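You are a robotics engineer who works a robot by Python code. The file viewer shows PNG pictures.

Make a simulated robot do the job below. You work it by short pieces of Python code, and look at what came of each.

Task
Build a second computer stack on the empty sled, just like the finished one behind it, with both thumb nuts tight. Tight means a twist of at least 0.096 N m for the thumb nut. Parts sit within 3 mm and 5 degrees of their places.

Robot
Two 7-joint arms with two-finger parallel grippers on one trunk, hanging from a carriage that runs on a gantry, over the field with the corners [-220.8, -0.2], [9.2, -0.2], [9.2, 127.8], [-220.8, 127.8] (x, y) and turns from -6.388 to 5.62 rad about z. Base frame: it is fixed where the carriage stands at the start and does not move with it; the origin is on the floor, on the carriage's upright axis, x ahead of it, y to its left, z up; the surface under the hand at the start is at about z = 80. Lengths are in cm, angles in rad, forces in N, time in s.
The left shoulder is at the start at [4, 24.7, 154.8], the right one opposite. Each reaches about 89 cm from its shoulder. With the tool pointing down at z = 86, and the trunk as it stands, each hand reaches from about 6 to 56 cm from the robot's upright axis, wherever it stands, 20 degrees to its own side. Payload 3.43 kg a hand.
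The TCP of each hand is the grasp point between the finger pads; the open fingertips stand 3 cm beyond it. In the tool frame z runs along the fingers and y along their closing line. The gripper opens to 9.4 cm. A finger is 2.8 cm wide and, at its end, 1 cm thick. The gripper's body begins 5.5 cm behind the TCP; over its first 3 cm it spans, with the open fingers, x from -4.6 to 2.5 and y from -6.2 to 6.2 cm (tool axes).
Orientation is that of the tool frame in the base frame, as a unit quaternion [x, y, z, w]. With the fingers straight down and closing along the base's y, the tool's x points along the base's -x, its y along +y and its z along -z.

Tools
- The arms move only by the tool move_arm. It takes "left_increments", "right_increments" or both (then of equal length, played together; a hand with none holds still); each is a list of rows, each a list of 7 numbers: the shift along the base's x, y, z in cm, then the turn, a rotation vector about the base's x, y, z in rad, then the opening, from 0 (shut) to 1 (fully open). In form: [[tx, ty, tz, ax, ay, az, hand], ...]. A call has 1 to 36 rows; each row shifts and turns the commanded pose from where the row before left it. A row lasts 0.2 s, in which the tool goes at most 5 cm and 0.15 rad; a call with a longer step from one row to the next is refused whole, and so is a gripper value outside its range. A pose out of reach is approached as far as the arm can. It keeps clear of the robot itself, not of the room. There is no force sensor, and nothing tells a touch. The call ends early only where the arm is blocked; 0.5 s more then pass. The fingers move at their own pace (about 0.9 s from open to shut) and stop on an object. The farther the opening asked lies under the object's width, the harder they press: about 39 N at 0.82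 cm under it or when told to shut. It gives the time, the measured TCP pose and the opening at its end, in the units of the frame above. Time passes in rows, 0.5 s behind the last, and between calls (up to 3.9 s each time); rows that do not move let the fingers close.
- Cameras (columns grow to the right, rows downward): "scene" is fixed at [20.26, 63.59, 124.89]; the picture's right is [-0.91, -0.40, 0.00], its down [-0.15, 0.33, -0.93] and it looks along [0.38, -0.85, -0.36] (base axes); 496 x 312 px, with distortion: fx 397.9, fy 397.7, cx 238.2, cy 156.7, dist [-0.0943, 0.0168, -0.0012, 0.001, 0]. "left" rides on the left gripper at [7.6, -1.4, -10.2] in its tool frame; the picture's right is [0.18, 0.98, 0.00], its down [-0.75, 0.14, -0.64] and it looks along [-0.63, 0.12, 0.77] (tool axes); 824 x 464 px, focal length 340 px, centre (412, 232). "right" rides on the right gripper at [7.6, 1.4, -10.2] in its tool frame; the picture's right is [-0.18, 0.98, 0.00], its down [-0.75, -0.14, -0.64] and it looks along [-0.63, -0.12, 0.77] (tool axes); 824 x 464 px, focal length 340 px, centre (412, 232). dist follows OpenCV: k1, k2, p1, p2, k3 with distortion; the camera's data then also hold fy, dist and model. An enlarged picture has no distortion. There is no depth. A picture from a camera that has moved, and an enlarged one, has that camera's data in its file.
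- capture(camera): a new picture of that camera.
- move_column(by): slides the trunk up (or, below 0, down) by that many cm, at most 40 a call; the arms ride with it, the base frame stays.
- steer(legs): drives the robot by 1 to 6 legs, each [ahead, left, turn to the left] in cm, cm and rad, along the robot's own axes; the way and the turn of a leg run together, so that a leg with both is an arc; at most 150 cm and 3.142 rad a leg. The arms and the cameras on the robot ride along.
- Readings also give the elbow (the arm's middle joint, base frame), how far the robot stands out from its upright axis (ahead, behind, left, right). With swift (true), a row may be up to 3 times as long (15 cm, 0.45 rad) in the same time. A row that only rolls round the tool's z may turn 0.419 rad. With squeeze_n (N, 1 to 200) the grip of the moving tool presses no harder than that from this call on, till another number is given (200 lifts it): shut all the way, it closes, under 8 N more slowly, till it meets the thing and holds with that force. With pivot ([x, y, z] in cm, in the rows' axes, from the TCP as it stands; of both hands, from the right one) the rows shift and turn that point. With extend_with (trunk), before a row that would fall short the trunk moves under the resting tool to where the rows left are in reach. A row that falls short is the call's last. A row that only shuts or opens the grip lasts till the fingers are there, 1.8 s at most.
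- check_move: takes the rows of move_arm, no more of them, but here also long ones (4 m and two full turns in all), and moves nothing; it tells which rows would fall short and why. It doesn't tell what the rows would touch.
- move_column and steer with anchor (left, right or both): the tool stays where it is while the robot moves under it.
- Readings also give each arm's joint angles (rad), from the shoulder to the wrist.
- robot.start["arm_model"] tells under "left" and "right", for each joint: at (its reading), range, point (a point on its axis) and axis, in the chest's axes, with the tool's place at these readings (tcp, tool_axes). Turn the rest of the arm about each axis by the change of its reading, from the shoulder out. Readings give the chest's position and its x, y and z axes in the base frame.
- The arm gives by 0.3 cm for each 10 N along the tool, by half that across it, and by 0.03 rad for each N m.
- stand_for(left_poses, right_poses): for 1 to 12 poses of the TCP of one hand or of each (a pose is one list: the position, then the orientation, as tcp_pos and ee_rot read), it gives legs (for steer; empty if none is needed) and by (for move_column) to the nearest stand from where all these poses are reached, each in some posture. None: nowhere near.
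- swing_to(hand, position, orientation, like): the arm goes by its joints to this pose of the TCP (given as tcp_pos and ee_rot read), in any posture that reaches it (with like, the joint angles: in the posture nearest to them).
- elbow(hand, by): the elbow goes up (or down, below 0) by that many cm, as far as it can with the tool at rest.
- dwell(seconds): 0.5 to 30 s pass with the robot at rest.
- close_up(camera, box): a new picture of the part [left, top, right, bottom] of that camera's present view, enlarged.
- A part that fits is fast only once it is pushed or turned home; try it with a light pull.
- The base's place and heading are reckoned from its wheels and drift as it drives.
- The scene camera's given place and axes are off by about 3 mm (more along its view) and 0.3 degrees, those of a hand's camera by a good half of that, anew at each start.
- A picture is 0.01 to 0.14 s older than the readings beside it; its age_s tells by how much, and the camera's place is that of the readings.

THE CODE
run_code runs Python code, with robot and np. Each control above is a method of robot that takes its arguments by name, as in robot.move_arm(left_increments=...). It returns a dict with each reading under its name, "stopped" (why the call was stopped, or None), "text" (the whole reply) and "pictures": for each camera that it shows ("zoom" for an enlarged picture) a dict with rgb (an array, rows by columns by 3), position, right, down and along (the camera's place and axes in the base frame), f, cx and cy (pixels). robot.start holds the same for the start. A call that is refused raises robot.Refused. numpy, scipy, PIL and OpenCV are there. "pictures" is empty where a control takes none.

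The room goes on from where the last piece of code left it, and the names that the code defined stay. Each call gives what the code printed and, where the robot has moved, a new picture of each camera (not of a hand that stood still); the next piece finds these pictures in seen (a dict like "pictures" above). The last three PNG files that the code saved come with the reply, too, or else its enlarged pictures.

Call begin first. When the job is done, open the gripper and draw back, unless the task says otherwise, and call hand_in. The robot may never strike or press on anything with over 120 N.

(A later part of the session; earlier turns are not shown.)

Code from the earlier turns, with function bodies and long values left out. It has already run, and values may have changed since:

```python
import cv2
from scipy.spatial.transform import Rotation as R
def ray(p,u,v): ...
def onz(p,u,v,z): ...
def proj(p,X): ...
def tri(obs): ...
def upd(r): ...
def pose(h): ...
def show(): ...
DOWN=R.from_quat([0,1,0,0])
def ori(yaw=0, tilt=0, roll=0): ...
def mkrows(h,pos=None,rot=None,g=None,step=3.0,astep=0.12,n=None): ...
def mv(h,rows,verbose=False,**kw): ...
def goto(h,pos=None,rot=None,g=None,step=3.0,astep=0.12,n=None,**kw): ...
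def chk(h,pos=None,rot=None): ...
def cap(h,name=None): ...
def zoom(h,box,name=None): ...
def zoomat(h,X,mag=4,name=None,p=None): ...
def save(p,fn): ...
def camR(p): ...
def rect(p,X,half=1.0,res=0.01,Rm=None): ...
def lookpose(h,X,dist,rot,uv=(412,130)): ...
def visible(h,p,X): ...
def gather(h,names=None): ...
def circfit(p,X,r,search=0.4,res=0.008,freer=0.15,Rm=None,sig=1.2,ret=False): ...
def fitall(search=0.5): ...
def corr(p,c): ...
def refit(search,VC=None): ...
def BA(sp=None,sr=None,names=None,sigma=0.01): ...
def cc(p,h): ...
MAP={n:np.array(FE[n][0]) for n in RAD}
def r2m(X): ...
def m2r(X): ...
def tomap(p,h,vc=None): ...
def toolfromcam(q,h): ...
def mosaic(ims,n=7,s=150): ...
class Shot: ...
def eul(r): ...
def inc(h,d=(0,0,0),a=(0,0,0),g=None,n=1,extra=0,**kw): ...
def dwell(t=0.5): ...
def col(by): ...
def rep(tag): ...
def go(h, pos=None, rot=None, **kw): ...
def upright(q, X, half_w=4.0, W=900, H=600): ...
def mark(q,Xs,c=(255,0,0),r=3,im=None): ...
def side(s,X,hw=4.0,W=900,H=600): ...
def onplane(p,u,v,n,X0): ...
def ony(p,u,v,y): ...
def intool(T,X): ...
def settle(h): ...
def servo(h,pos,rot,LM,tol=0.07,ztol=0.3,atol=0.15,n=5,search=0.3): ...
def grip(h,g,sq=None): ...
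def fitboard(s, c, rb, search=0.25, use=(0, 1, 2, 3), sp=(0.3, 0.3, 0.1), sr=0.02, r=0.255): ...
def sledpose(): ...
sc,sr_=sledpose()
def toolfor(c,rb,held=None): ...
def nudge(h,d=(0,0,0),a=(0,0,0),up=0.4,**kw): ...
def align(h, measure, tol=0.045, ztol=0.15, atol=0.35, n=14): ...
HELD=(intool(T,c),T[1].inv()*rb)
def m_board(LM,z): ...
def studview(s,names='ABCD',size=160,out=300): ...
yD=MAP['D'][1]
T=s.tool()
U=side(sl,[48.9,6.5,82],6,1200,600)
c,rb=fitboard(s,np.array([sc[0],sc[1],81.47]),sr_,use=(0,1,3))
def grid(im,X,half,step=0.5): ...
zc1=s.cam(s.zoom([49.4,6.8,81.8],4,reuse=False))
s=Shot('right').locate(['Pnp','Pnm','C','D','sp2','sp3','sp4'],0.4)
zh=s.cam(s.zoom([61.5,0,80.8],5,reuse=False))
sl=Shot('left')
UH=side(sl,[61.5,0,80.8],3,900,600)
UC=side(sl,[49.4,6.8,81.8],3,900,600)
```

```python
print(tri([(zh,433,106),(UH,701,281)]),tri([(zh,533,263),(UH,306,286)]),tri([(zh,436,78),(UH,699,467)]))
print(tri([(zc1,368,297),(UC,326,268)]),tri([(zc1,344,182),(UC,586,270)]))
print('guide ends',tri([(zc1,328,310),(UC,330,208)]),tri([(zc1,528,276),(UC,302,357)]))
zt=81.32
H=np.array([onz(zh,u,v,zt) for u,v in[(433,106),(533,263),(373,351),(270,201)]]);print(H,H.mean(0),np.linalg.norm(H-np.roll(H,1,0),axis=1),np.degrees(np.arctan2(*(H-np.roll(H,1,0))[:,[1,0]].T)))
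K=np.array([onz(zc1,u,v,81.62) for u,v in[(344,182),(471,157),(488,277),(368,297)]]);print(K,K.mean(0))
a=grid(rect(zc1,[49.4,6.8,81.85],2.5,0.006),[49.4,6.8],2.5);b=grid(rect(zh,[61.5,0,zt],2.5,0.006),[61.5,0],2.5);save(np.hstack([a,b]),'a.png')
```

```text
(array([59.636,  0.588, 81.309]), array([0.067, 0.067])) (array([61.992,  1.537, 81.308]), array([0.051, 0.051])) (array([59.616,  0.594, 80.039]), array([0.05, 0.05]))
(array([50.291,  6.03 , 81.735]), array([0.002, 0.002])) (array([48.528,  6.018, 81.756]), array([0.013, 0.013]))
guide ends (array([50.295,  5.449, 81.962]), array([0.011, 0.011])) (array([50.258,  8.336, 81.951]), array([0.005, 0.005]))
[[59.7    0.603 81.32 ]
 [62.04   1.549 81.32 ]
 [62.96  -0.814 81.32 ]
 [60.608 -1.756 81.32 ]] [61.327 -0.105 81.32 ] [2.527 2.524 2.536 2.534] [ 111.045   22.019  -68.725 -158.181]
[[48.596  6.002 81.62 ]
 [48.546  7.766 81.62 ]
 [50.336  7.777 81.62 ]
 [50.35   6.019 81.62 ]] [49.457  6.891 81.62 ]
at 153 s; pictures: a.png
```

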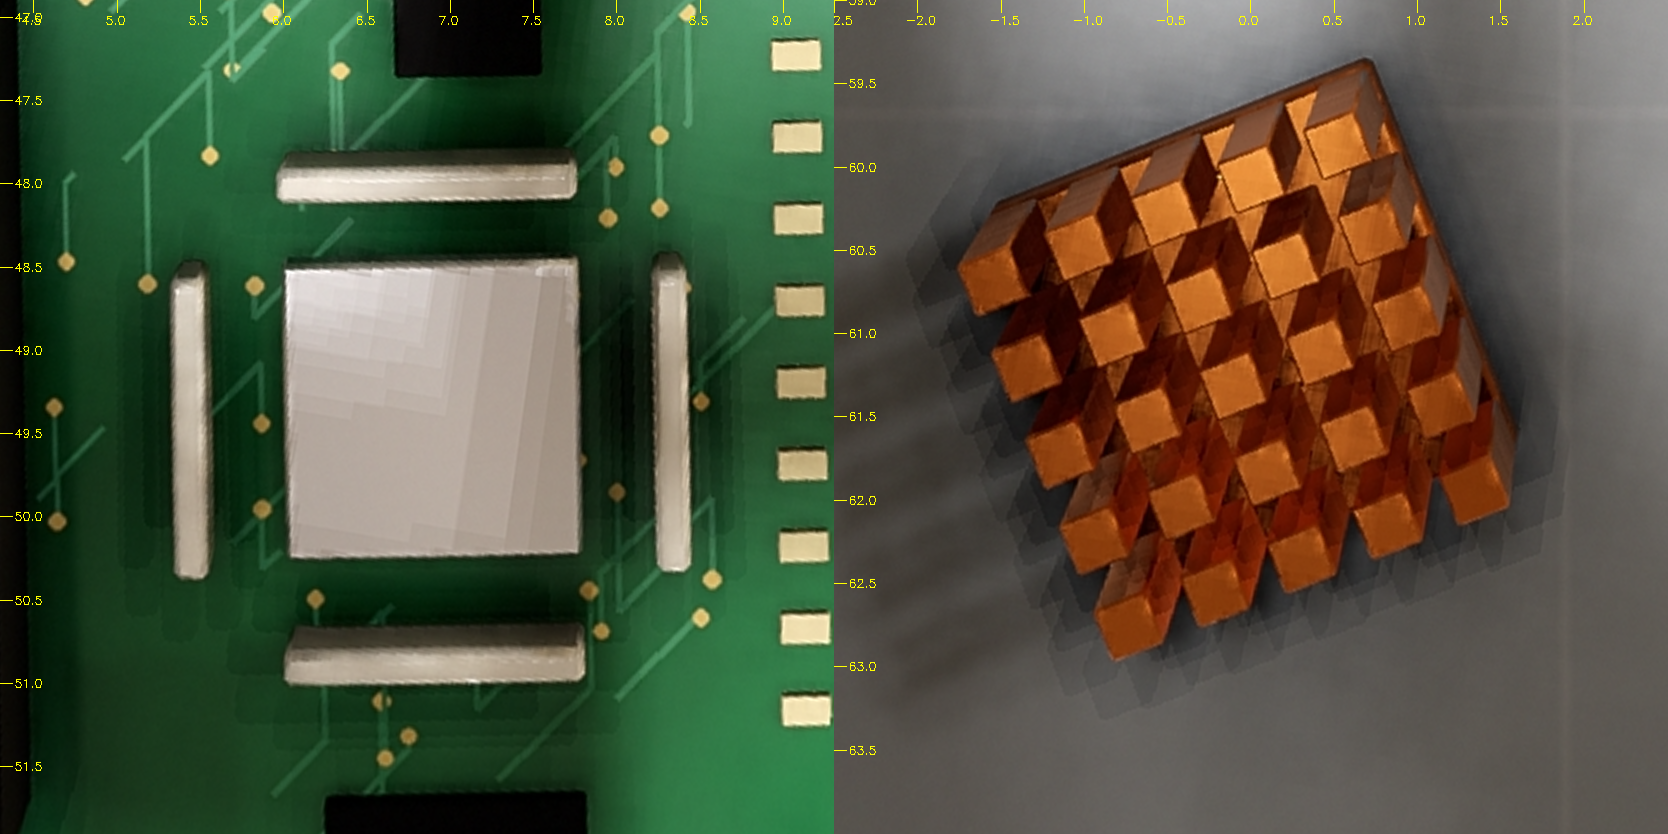

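```python
HSc=np.array([61.32,-0.10,81.31]);HSyaw=21.5
def m_tool(pt,rt,LM,h='right',search=0.35):
    def f():
        s=Shot(h).locate(LM,search,verbose=False);T=s.tool()
        if max(s.err.values())>0.02: print(s.err)
        return np.array(pt)-T[0],(rt*T[1].inv()).as_rotvec(degrees=True),s
    return f
inc('right',g=0.5)
pt=np.array([HSc[0],HSc[1],87.0]);chk('right',pt,ori(HSyaw));go('right',pt,ori(HSyaw));settle('right');show()
ok,e,s=align('right',m_tool(pt,ori(HSyaw),['sp2','C','D','sp3','sp4']),tol=0.08,ztol=0.3,atol=0.5);print(ok,s.err);save(mosaic(s.vis),'m.png')
```

```text
every row is in reach
left [49.09 26.12 94.12] z [ 0.003 -0.818 -0.575] y [1.    0.003 0.002] w 9.38 elb [21.11, 49.31, 114.74] q [0.178, 0.244, -0.112, 1.25, -1.443, -0.337, -0.157]
right [61.3  -0.39 87.01] z [-0.002 -0.    -1.   ] y [-0.369  0.929  0.   ] w 4.7 elb [29.06, -9.3, 117.2] q [0.429, 0.056, -0.222, 0.951, -0.604, -1.319, 0.389]
t 157.2 chest [8.24, 16.8, 146.48] base [8.47, 16.71, -0.005]
 align 0 [ 0.061  0.156 -0.057] [-0.066 -0.131 -0.182]
 align 1 [ 0.125 -0.149 -0.154] [ 0.161 -0.262 -0.096]
 align 2 [ 0.161 -0.153 -0.014] [ 0.046 -0.133 -0.132]
 align 3 [ 0.105 -0.041 -0.04 ] [ 0.027 -0.154 -0.185]
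 align 4 [-0.069  0.033 -0.034] [ 0.05  -0.164 -0.06 ]
True {'sp3': 0.0}
at 163 s; pictures: scene, right, m.png
```

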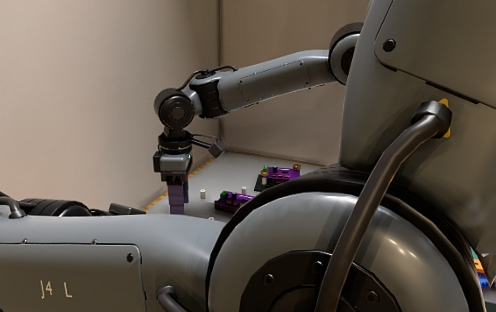

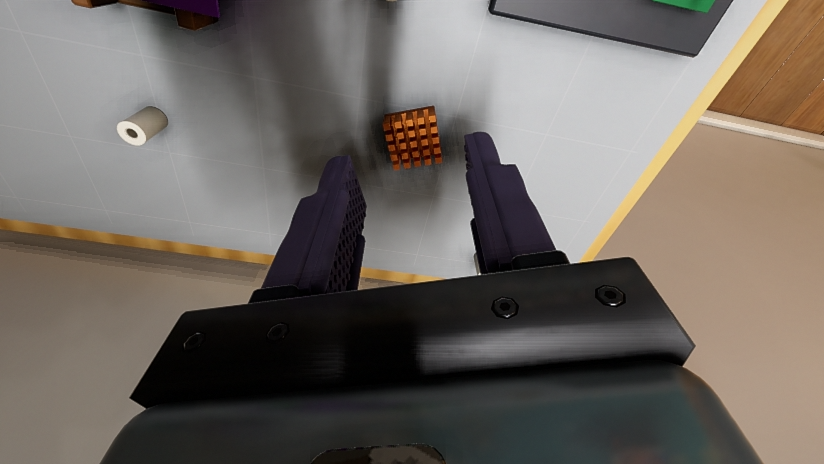

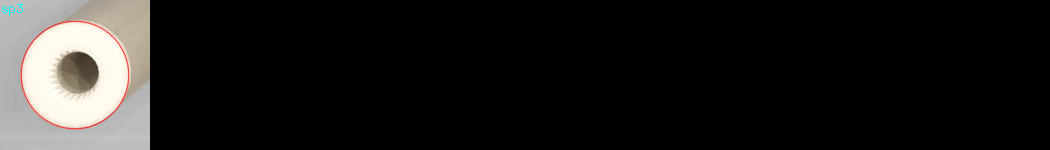

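```python
def toolrect(s,zt,half=2.0,res=0.005,box=None,mag=4,xy=(0,0)):
    # ortho view in the tool frame at depth zt beyond the TCP; rows = -tool x (ahead), columns = +tool y
    T=s.tool();X=T[0]+T[1].apply([xy[0],xy[1],zt]);z=s.cam(s.zoom(X,mag,reuse=False));Rm=(T[1]*DOWN.inv()).as_matrix()
    im=rect(z,X,half,res,Rm);n=im.shape[0];c=(n-1)//2
    if box:
        k=int(round(box/res));cv2.rectangle(im,(c-k,c-k),(c+k,c+k),(0,255,0),1)
    cv2.drawMarker(im,(c,c),(0,255,0),cv2.MARKER_CROSS,15,1);return im
p,r=s.tool();a=toolrect(s,p[2]-81.31,2.2,box=1.27)
col(83.9-p[2]);dwell()
s=Shot('right').locate(['sp3']);p,r=s.tool();print(p,eul(r));b=toolrect(s,p[2]-81.31,2.2,box=1.27);save(np.hstack([a,b]),'a.png')
sl=Shot('left');U=side(sl,[61.3,0,81.2],4,900,600);save(U,'b.png')
```

```text
right vc [-0.034 -0.008 -0.034  0.017 -0.083  0.001] {'sp3': 0.001}
[61.345 -0.188 83.82 ] [-0.172  0.165 21.567]
at 164 s; pictures: scene, right, left, a.png, b.png
```

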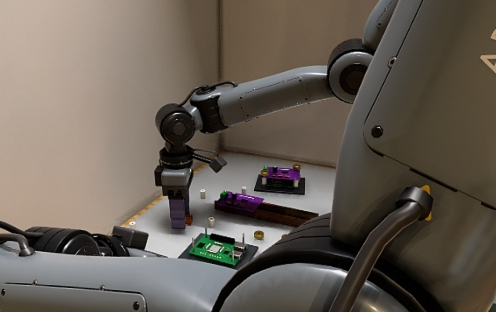

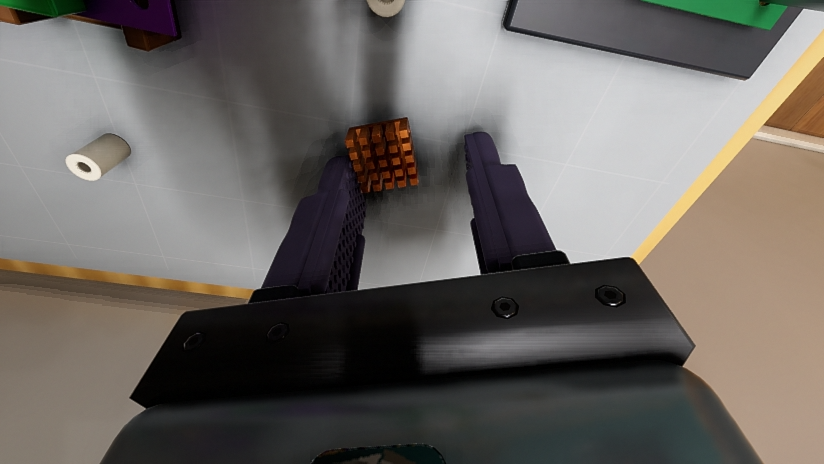

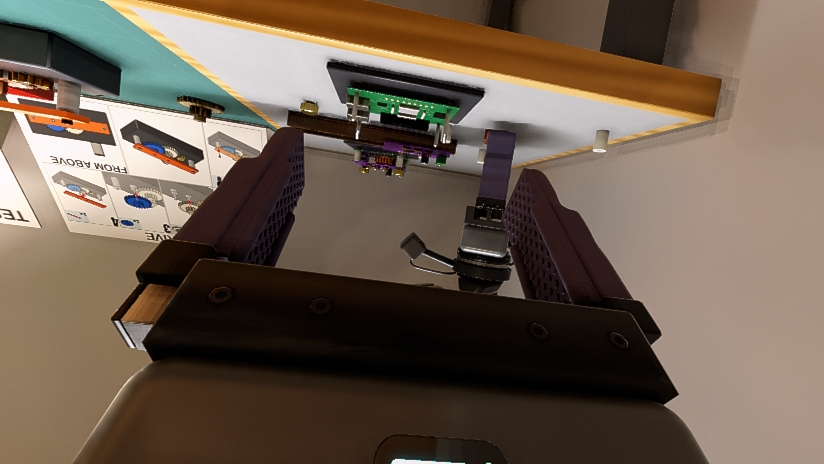

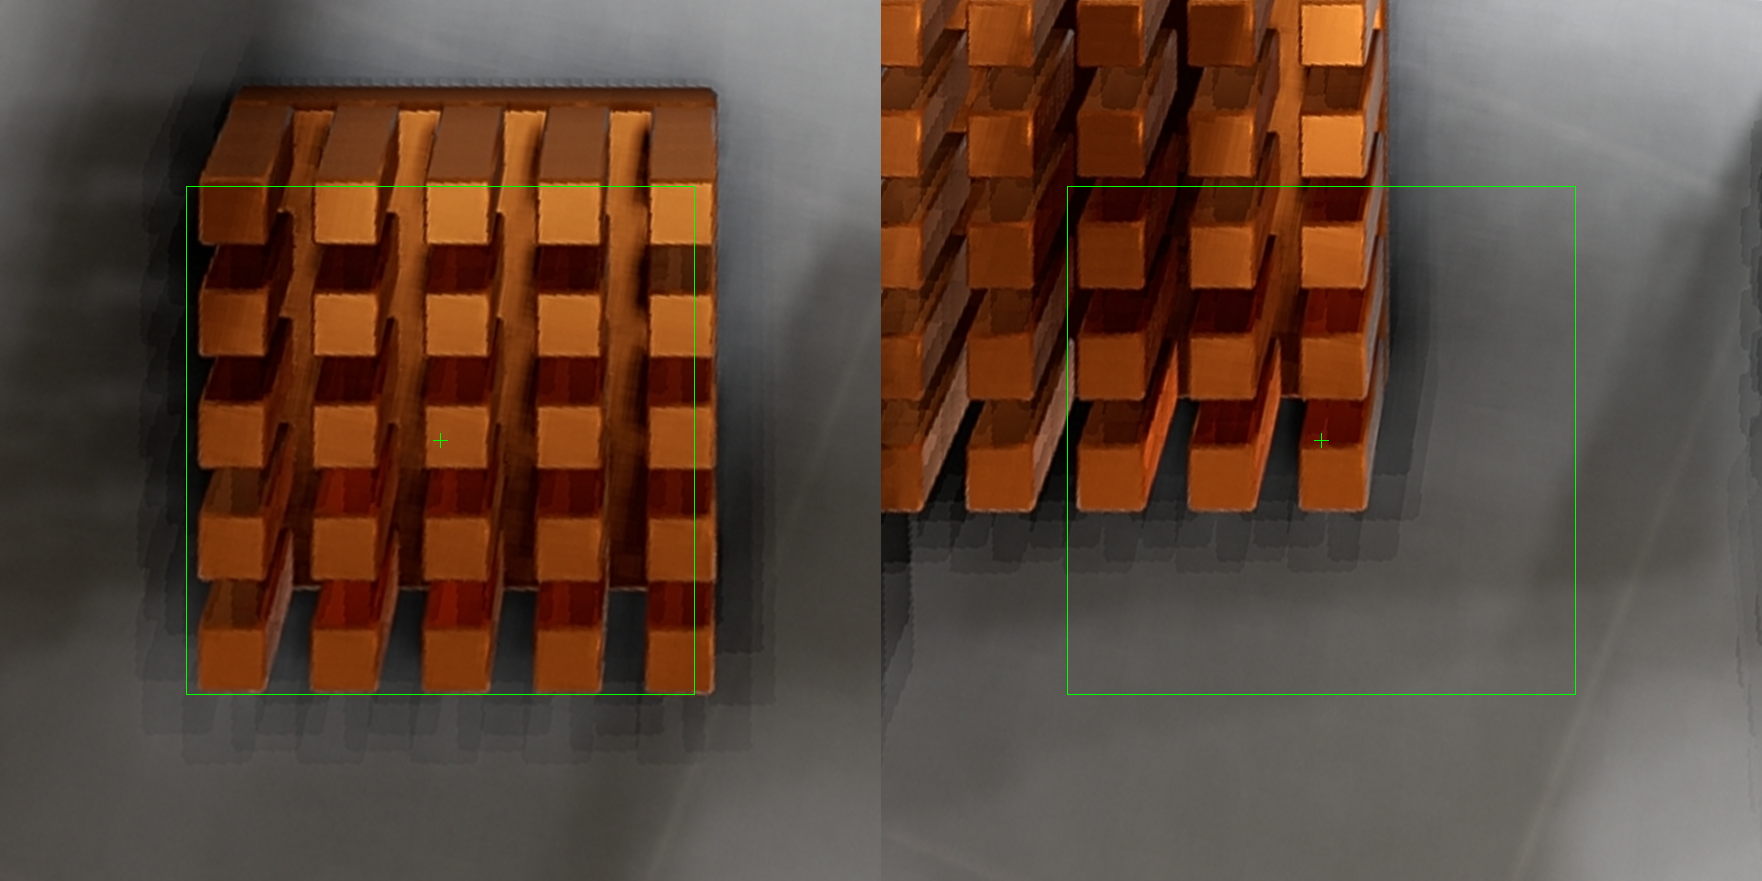

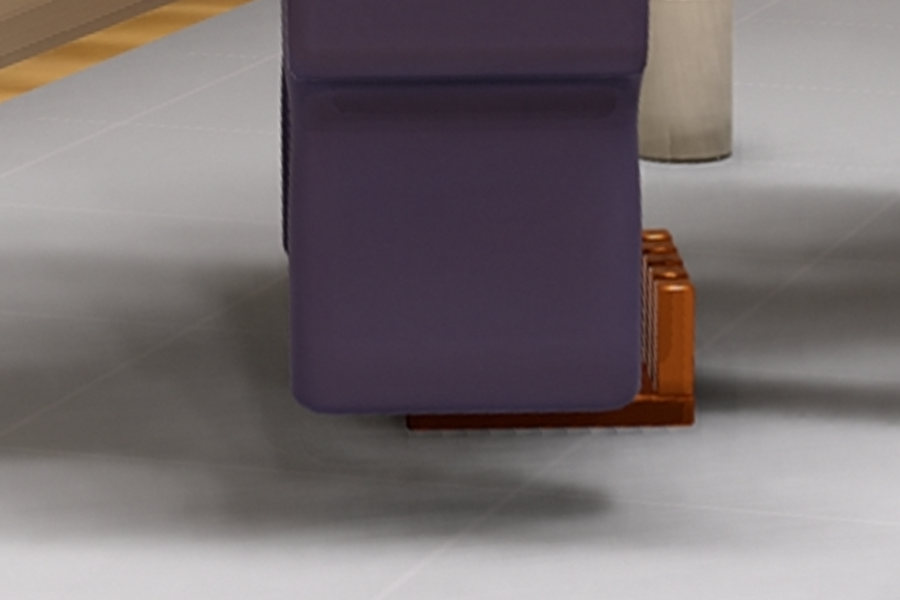

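```python
show()
print(onz(U,693,425,80.0),onz(U,408,430,80.0))
dwell(2.0)
s=Shot('right').locate(['sp3']);p,r=s.tool();print(p,eul(r));b=toolrect(s,p[2]-81.31,3,0.007,box=1.27,mag=3);save(b,'a.png')
```

```text
left [49.09 26.16 90.85] z [ 0.003 -0.818 -0.575] y [1.    0.003 0.002] w 9.38 elb [20.99, 49.18, 111.56] q [0.178, 0.244, -0.115, 1.237, -1.438, -0.335, -0.168]
right [61.46 -0.04 83.83] z [-0.002 -0.    -1.   ] y [-0.369  0.929  0.   ] w 4.7 elb [29.14, -9.01, 114.06] q [0.438, 0.058, -0.236, 0.929, -0.597, -1.304, 0.391]
t 164.3 chest [8.15, 16.86, 143.61] base [8.47, 16.71, -0.005]
[59.308 -0.922 80.   ] [61.667  0.09  80.   ]
right vc [-0.031 -0.004 -0.031  0.012 -0.076 -0.003] {'sp3': 0.0}
[61.339 -0.168 83.81 ] [-0.135  0.16  21.564]
at 166 s; pictures: scene, a.png
```

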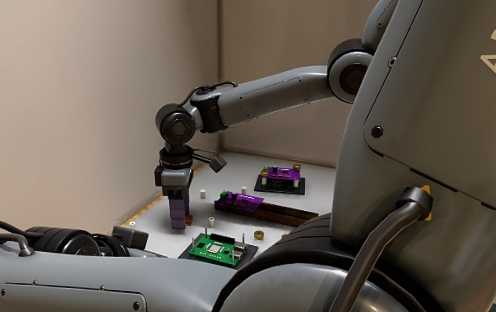

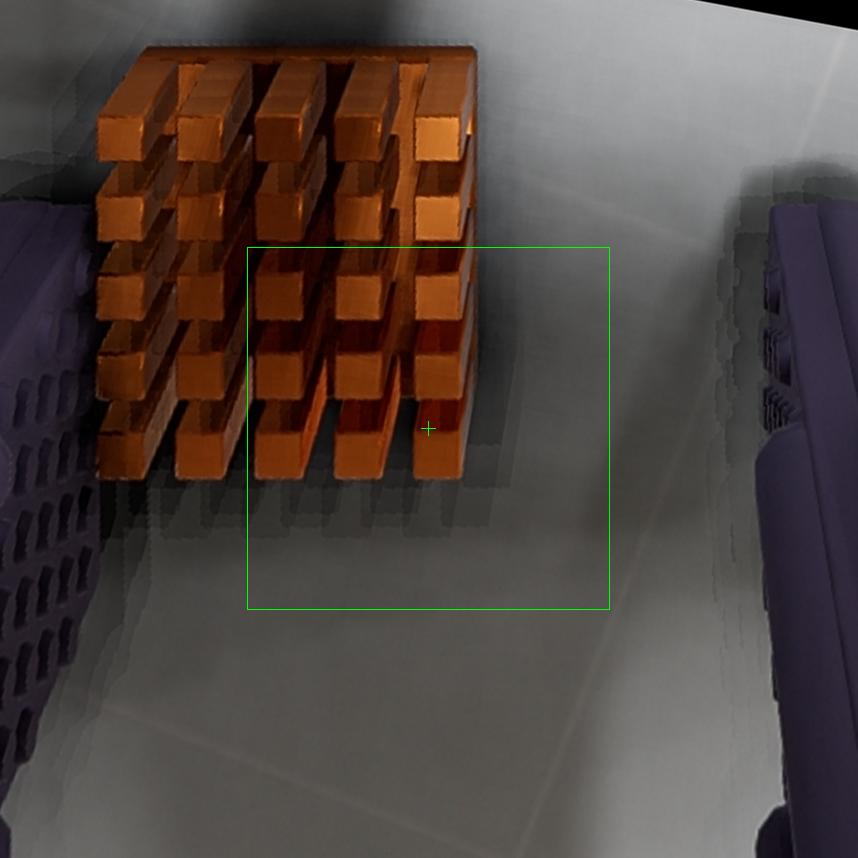

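```python
Rz=R.from_euler('z',HSyaw,degrees=True)
d=Rz.apply([(297-428)*0.007,(280-428)*0.007,0]);print(d)
inc('right',d+[0,0,-0.1],n=2,extra=2);settle('right')
s=Shot('right').locate(['sp3','sp2']);p,r=s.tool();print(p,eul(r));b=toolrect(s,p[2]-81.31,3,0.007,box=1.27,mag=3);save(b,'a.png')
```

```text
[-0.473 -1.3    0.   ]
right vc [-0.092 -0.089  0.108  0.091  0.059  0.003] {'sp3': 0.002, 'sp2': 0.003}
[60.853 -1.457 83.763] [-0.053  0.202 21.664]
at 168 s; pictures: scene, right, a.png
```

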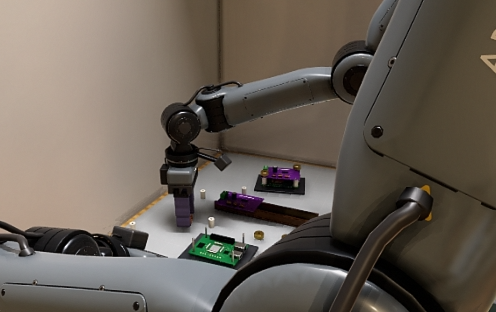

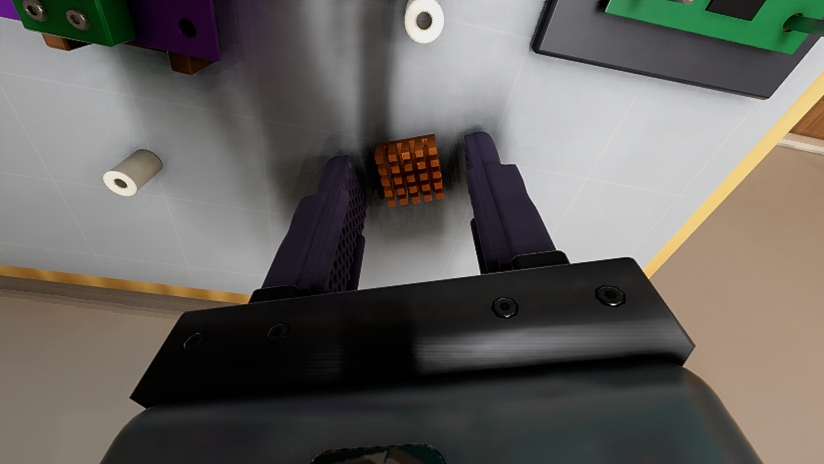

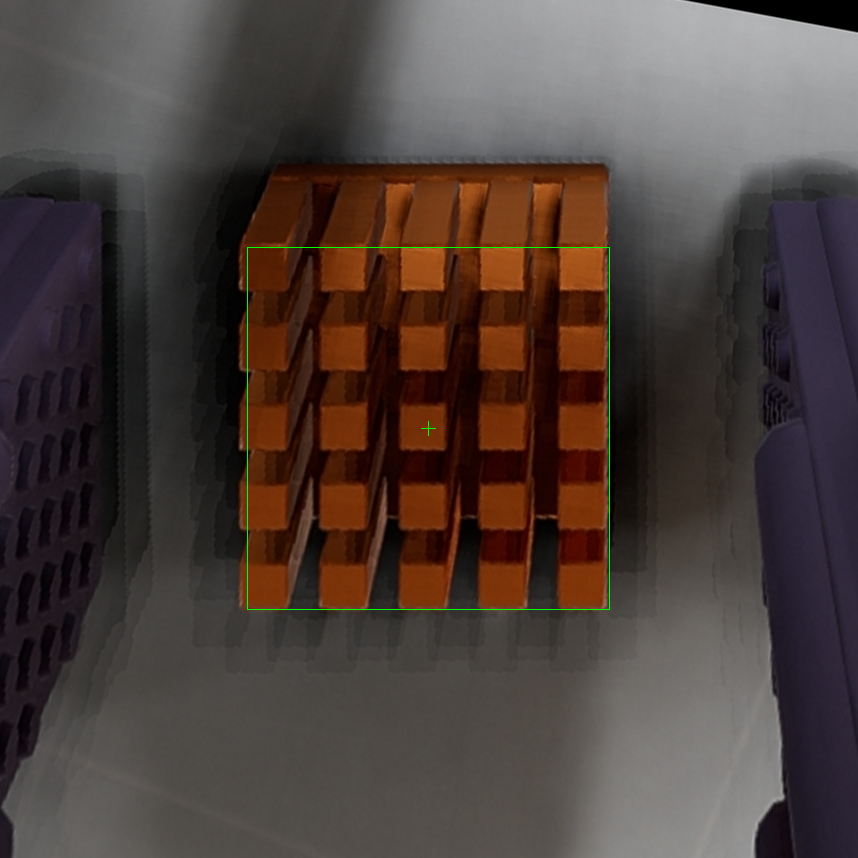

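```python
zg=p[2]
grip('right',0.32,10);grip('right',0.0,10)
col(3.2);dwell()
s=Shot('right').locate(['sp3','sp2']);p,r=s.tool();print(p,eul(r));b=toolrect(s,zg-81.31,2,0.005,box=1.28,mag=4);save(b,'a.png')
sl=Shot('left');U=side(sl,[60.9,-1.4,83.8],4,900,600);save(U,'b.png')
```

```text
width 3.54
width 2.54
right vc [-0.028  0.059 -0.006 -0.087 -0.049 -0.075] {'sp3': 0.001}
[60.843 -1.442 86.969] [-0.435 -0.265 21.258]
at 174 s; pictures: scene, right, left, a.png, b.png
```

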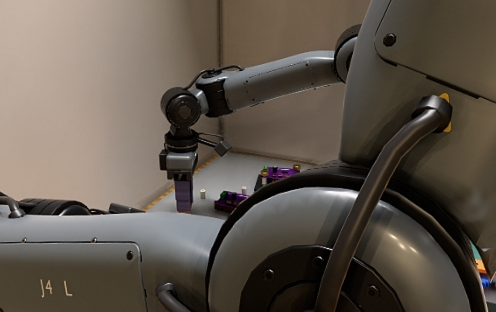

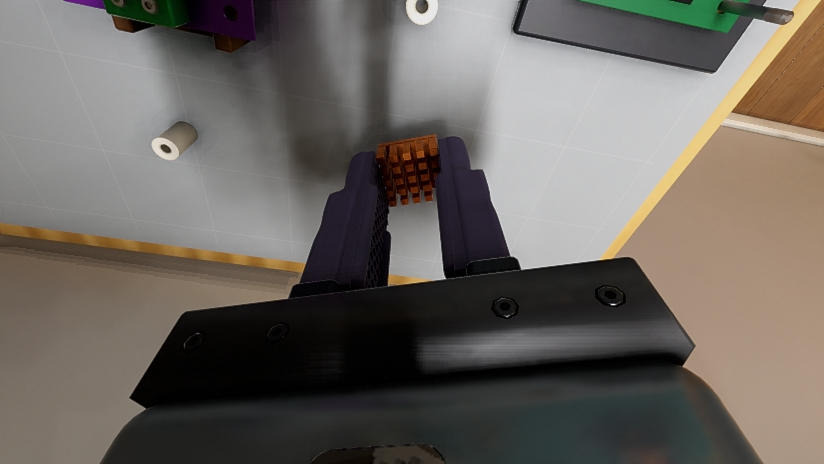

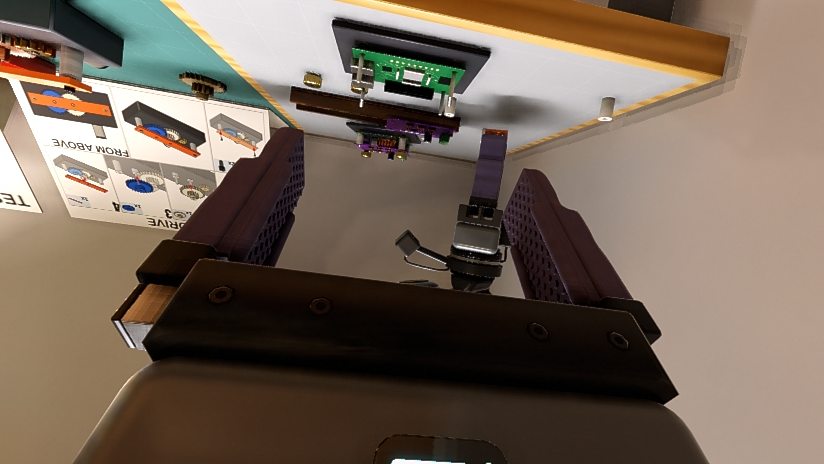

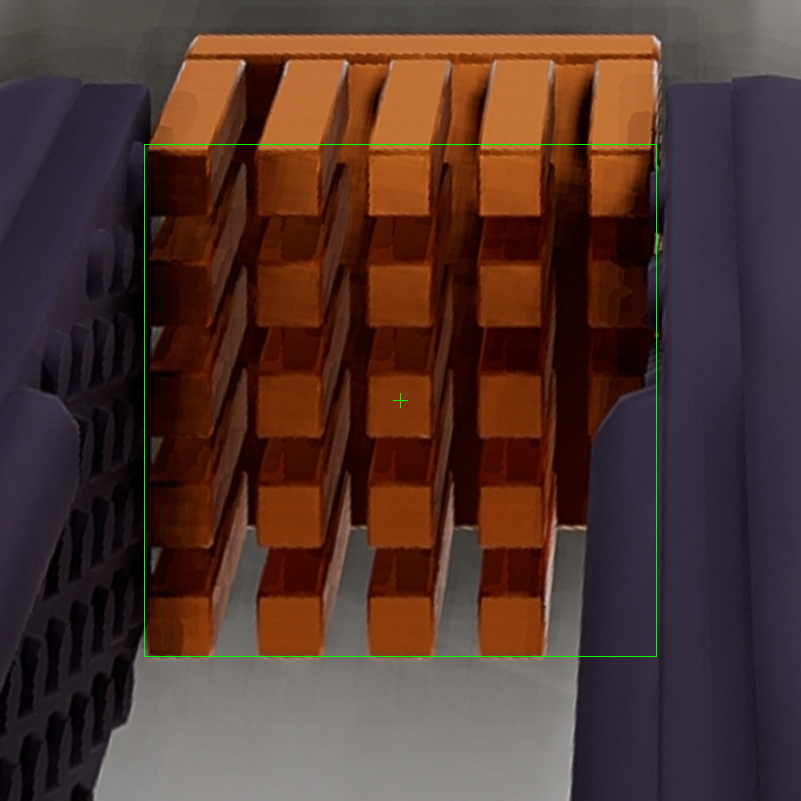

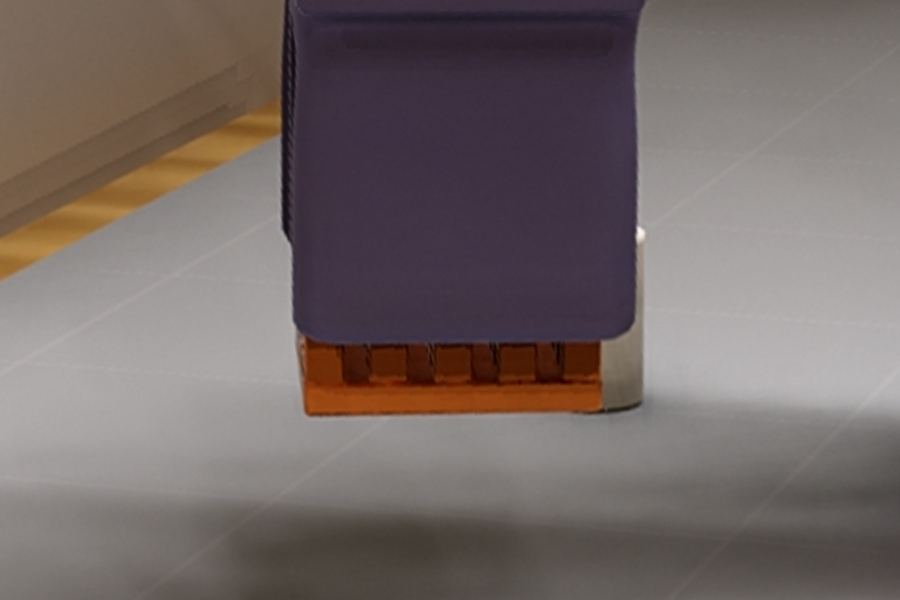

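```python
HELD=(np.array([-0.025,0,zg-80.0]),DOWN.inv());print(HELD[0])
seat=np.array([49.41,6.89,81.74]);rs=R.from_euler('z',1.0,degrees=True)
inc('right',(0,0,2.3))
pt,rt=toolfor(seat+[0,0,3.7],rs);go('right',pt,rt,step=2.5);settle('right')
LMs=['nut1','A','B','C','D','Pnp','Pnm']
ok,e,s=align('right',m_tool(pt,rt,LMs),tol=0.15,ztol=0.4,atol=0.5)
inc('right',(0,0,-2.9+e[2]),n=2,extra=2);settle('right')
pt,rt=toolfor(seat+[0,0,0.8],rs)
ok,e,s=align('right',m_tool(pt,rt,LMs),tol=0.035,ztol=0.2,atol=0.4);print(ok,s.err)
save(toolrect(s,s.tool()[0][2]-81.95,2.5,0.006,box=1.33),'a.png')
sl=Shot('left');U=side(sl,[49.4,6.9,82.3],3,900,600);save(U,'b.png')
```

```text
[-0.025  0.     3.763]
{'nut1': 0.005, 'A': 0.054, 'B': 0.01, 'C': 0.214, 'D': 0.022, 'Pnp': 0.002, 'Pnm': 0.003}
 align 0 [ 0.375 -0.039 -0.044] [ 0.192 -0.239 -0.196]
{'nut1': 0.023, 'A': 0.036, 'B': 0.056, 'C': 0.13, 'D': 0.005, 'Pnp': 0.004, 'Pnm': 0.003}
 align 1 [-0.059 -0.026 -0.024] [ 0.111 -0.386 -0.221]
{'nut1': 0.004, 'A': 0.039, 'B': 0.003, 'C': 0.174, 'D': 0.065, 'Pnp': 0.001}
 align 0 [-0.039  0.018  0.027] [ 0.223 -0.097 -0.181]
{'nut1': 0.003, 'A': 0.004, 'B': 0.005, 'C': 0.032, 'D': 0.053, 'Pnp': 0.002}
 align 1 [-0.129 -0.01  -0.032] [-0.323  0.053  0.188]
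{'nut1': 0.006, 'A': 0.003, 'B': 0.003, 'C': 0.173, 'D': 0.05, 'Pnp': 0.004}
 align 2 [-0.063  0.026  0.014] [-0.337  0.015  0.162]
{'nut1': 0.011, 'A': 0.044, 'B': 0.04, 'C': 0.198, 'D': 0.007, 'Pnp': 0.005}
 align 3 [-0.207  0.041  0.053] [-0.266 -0.141  0.179]
{'nut1': 0.006, 'A': 0.005, 'B': 0.001, 'C': 0.019, 'D': 0.052, 'Pnp': 0.001}
 align 4 [-0.171 -0.017 -0.027] [ 0.183  0.153 -0.314]
{'nut1': 0.003, 'A': 0.003, 'B': 0.0, 'C': 0.064, 'D': 0.065, 'Pnp': 0.001}
 align 5 [-0.035  0.04   0.006] [0.19  0.208 0.193]
{'nut1': 0.005, 'A': 0.001, 'B': 0.002, 'C': 0.106, 'D': 0.047, 'Pnp': 0.001, 'Pnm': 0.002}
 align 6 [-0.029  0.052 -0.075] [0.185 0.205 0.182]
{'nut1': 0.004, 'A': 0.004, 'B': 0.004, 'C': 0.058, 'D': 0.006, 'Pnp': 0.001}
 align 7 [-0.014 -0.015 -0.034] [-0.031 -0.234 -0.164]
True {'nut1': 0.004, 'A': 0.004, 'B': 0.004, 'C': 0.058, 'D': 0.006, 'Pnp': 0.001}
at 190 s; pictures: scene, right, a.png, b.png
```

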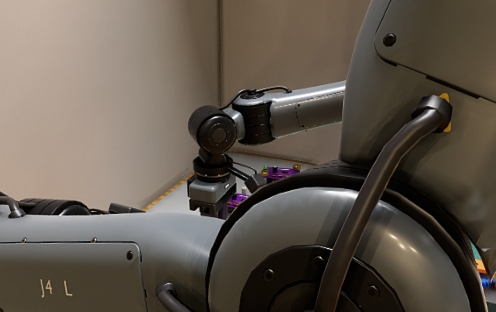

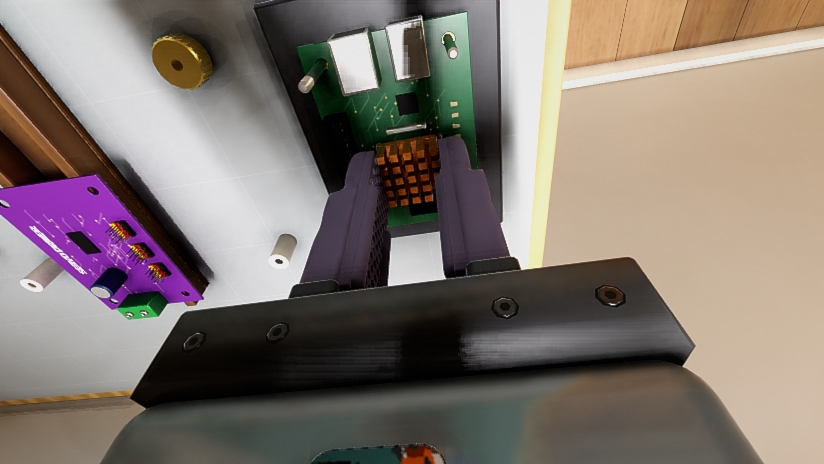

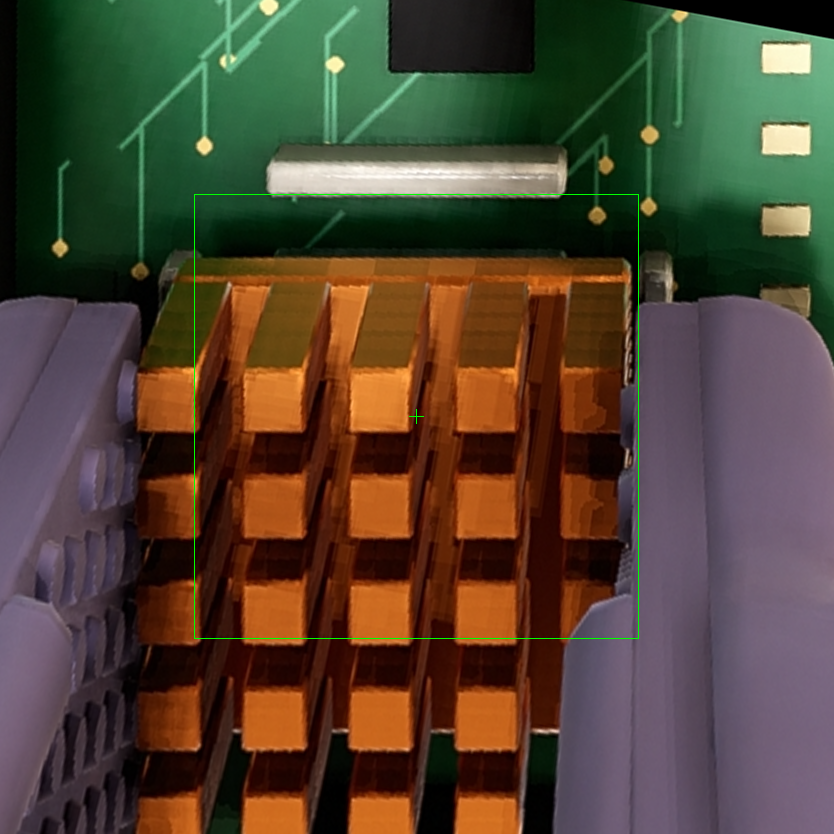

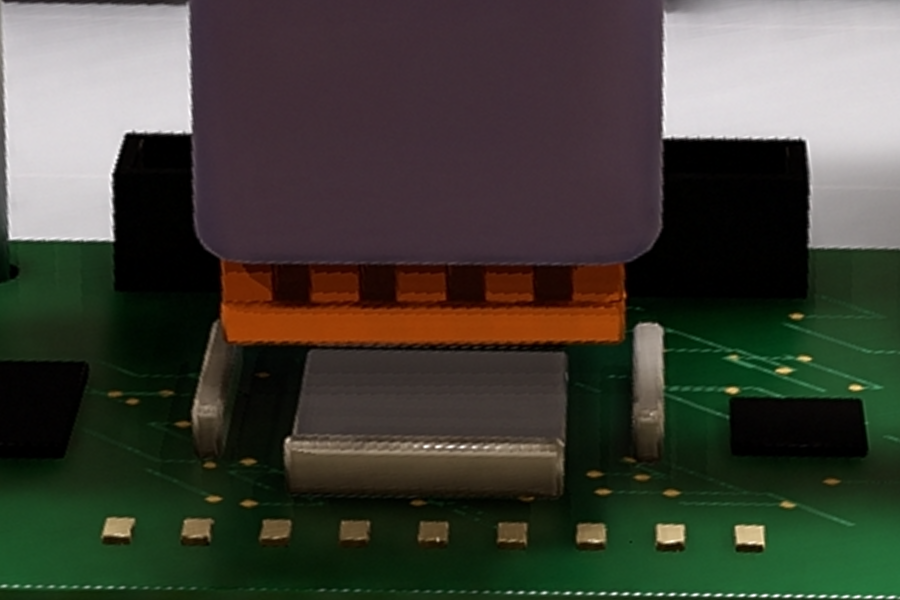

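```python
col(-0.55);dwell()
sl=Shot('left');U1=side(sl,[49.4,6.9,82.3],3,900,600)
col(-0.28);dwell()
s=Shot('right').locate(['nut1','A','B','Pnp']);T=s.tool();print(T[0]+T[1].apply(HELD[0]))
save(toolrect(s,T[0][2]-81.95,2.5,0.006,box=1.33),'a.png')
sl=Shot('left');U=side(sl,[49.4,6.9,82.3],3,900,600);save(np.hstack([U1['rgb'],U['rgb']]),'b.png')
```

```text
right vc [-0.101 -0.088  0.076  0.024  0.063 -0.123] {'nut1': 0.003, 'A': 0.04, 'B': 0.003, 'Pnp': 0.001}
[49.434  6.873 81.74 ]
at 193 s; pictures: scene, right, left, a.png, b.png
```

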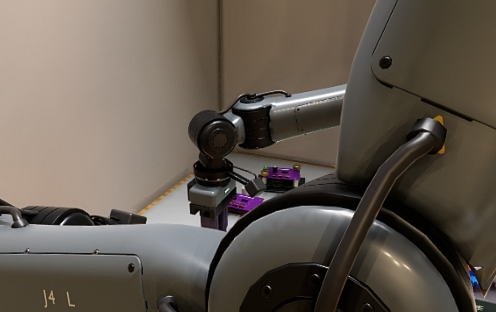

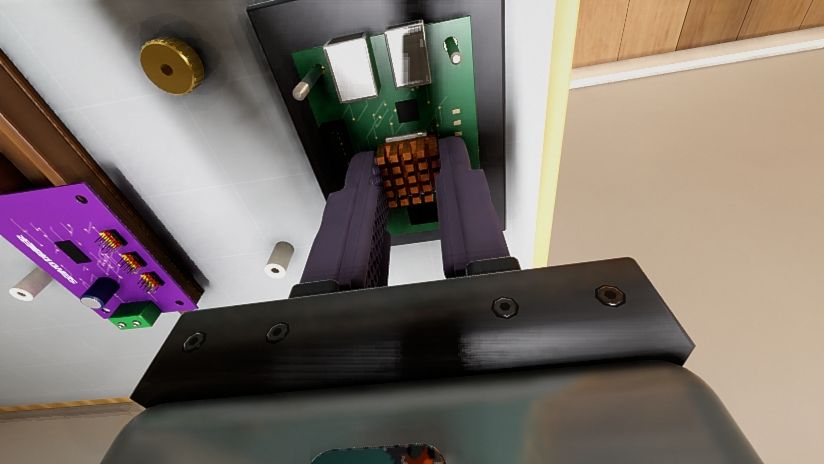

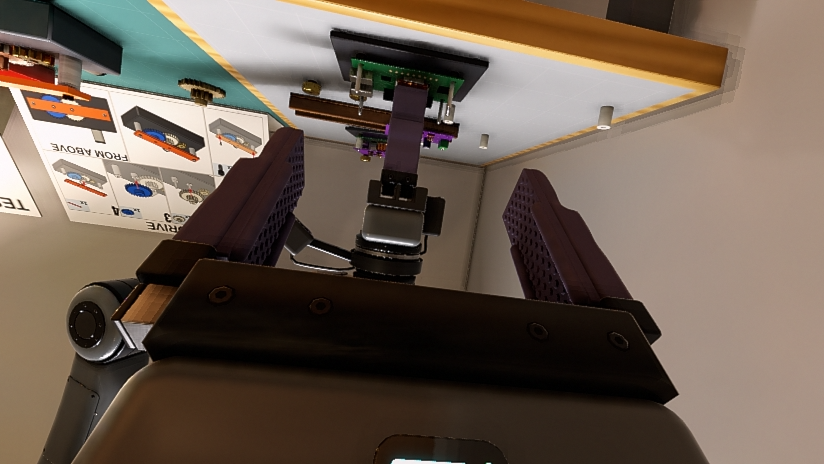

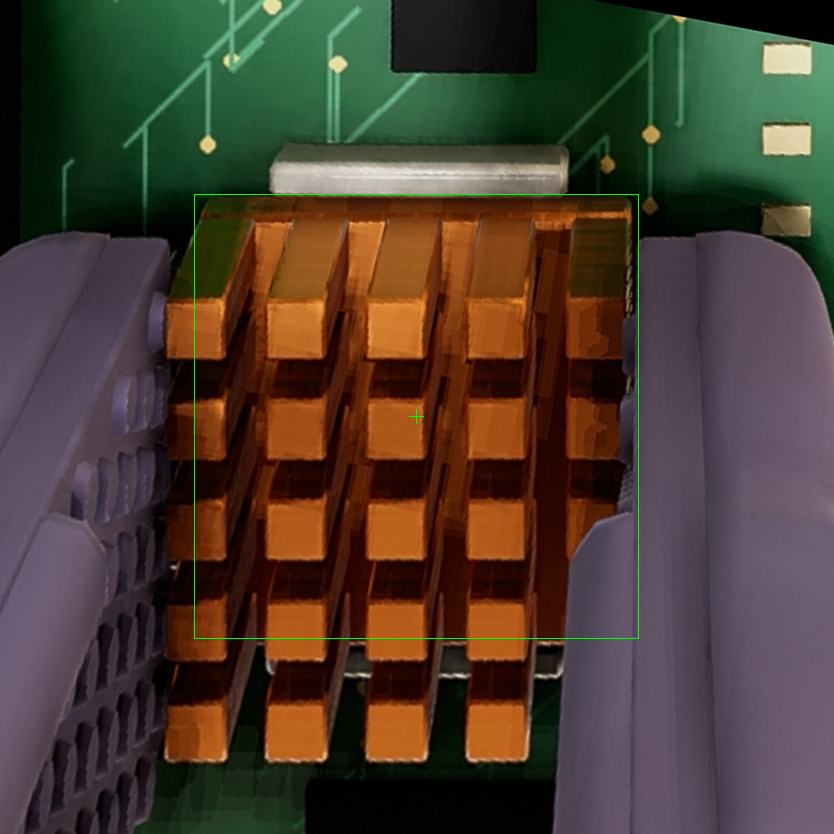

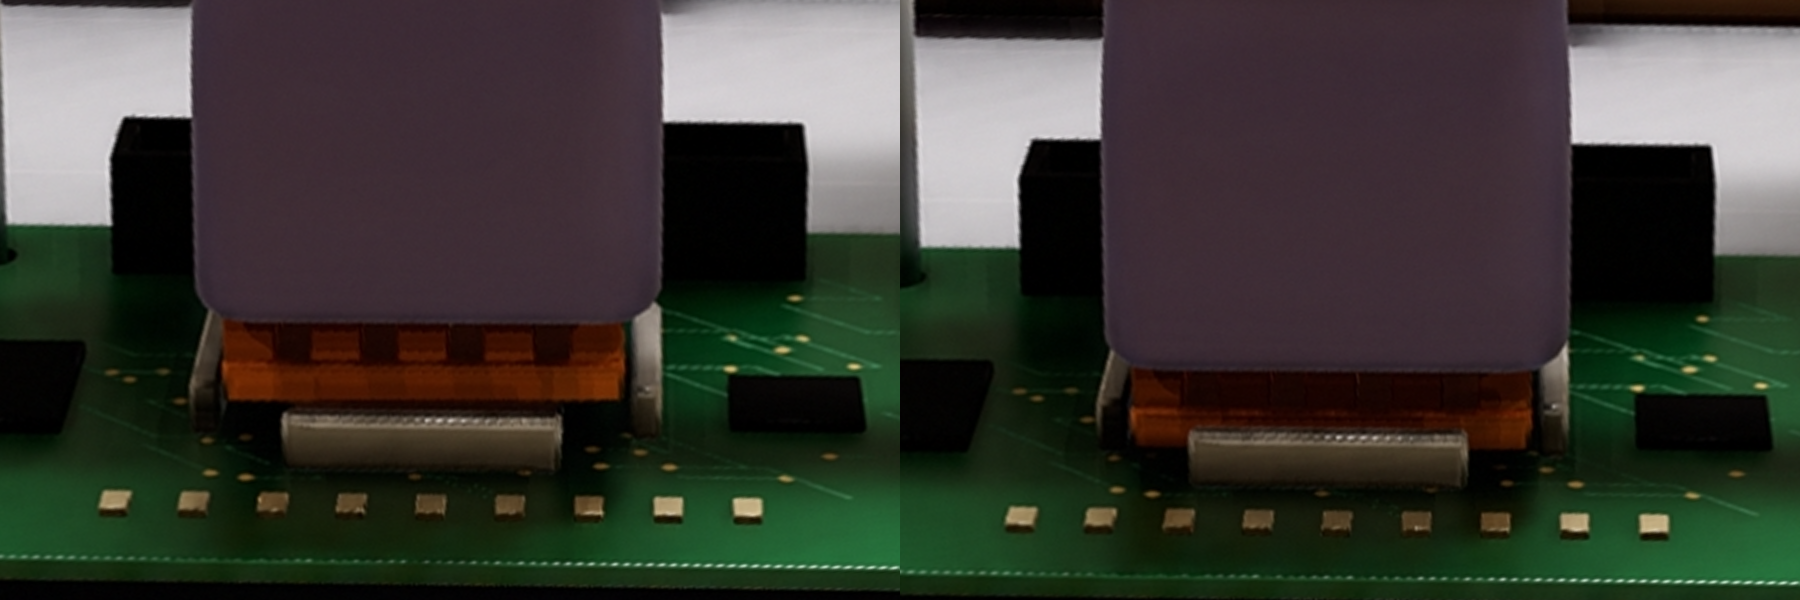

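```python
col(-0.22);dwell()
sl=Shot('left');U1=side(sl,[49.4,6.9,82.3],3,900,600)
col(0.15)
grip('right',0.33)
col(3.5);dwell()
s=Shot('right').locate(['nut1','A','B','Pnp','Pnm']);T=s.tool();print(T[0])
z=s.cam(s.zoom([49.41,6.89,83.05],4,reuse=False));im=rect(z,[49.41,6.89,83.04],2.2,0.005,rs.as_matrix());cv2.rectangle(im,(440-255,440-255),(440+255,440+255),(0,255,0),1);save(im,'a.png')
sl=Shot('left');U=side(sl,[49.4,6.9,82.3],3,900,600);save(np.hstack([U1['rgb'],U['rgb']]),'b.png');show()
```

```text
width 3.14
right vc [ 0.005 -0.078 -0.013  0.049  0.016  0.023] {'nut1': 0.003, 'A': 0.037, 'B': 0.001, 'Pnp': 0.003, 'Pnm': 0.002}
[49.471  6.866 88.863]
left [49.18 26.25 96.7 ] z [ 0.003 -0.818 -0.575] y [1.    0.003 0.002] w 9.38 elb [21.36, 49.27, 117.39] q [0.18, 0.244, -0.115, 1.243, -1.44, -0.335, -0.162]
right [49.51  6.77 88.95] z [-0.004 -0.    -1.   ] y [-0.022  1.     0.   ] w 3.14 elb [18.03, -7.79, 115.92] q [0.087, 0.03, -0.354, 1.37, -0.456, -1.433, 0.777]
t 198.2 chest [8.25, 16.76, 149.2] base [8.47, 16.71, -0.005]
at 198 s; pictures: scene, right, left, a.png, b.png
```

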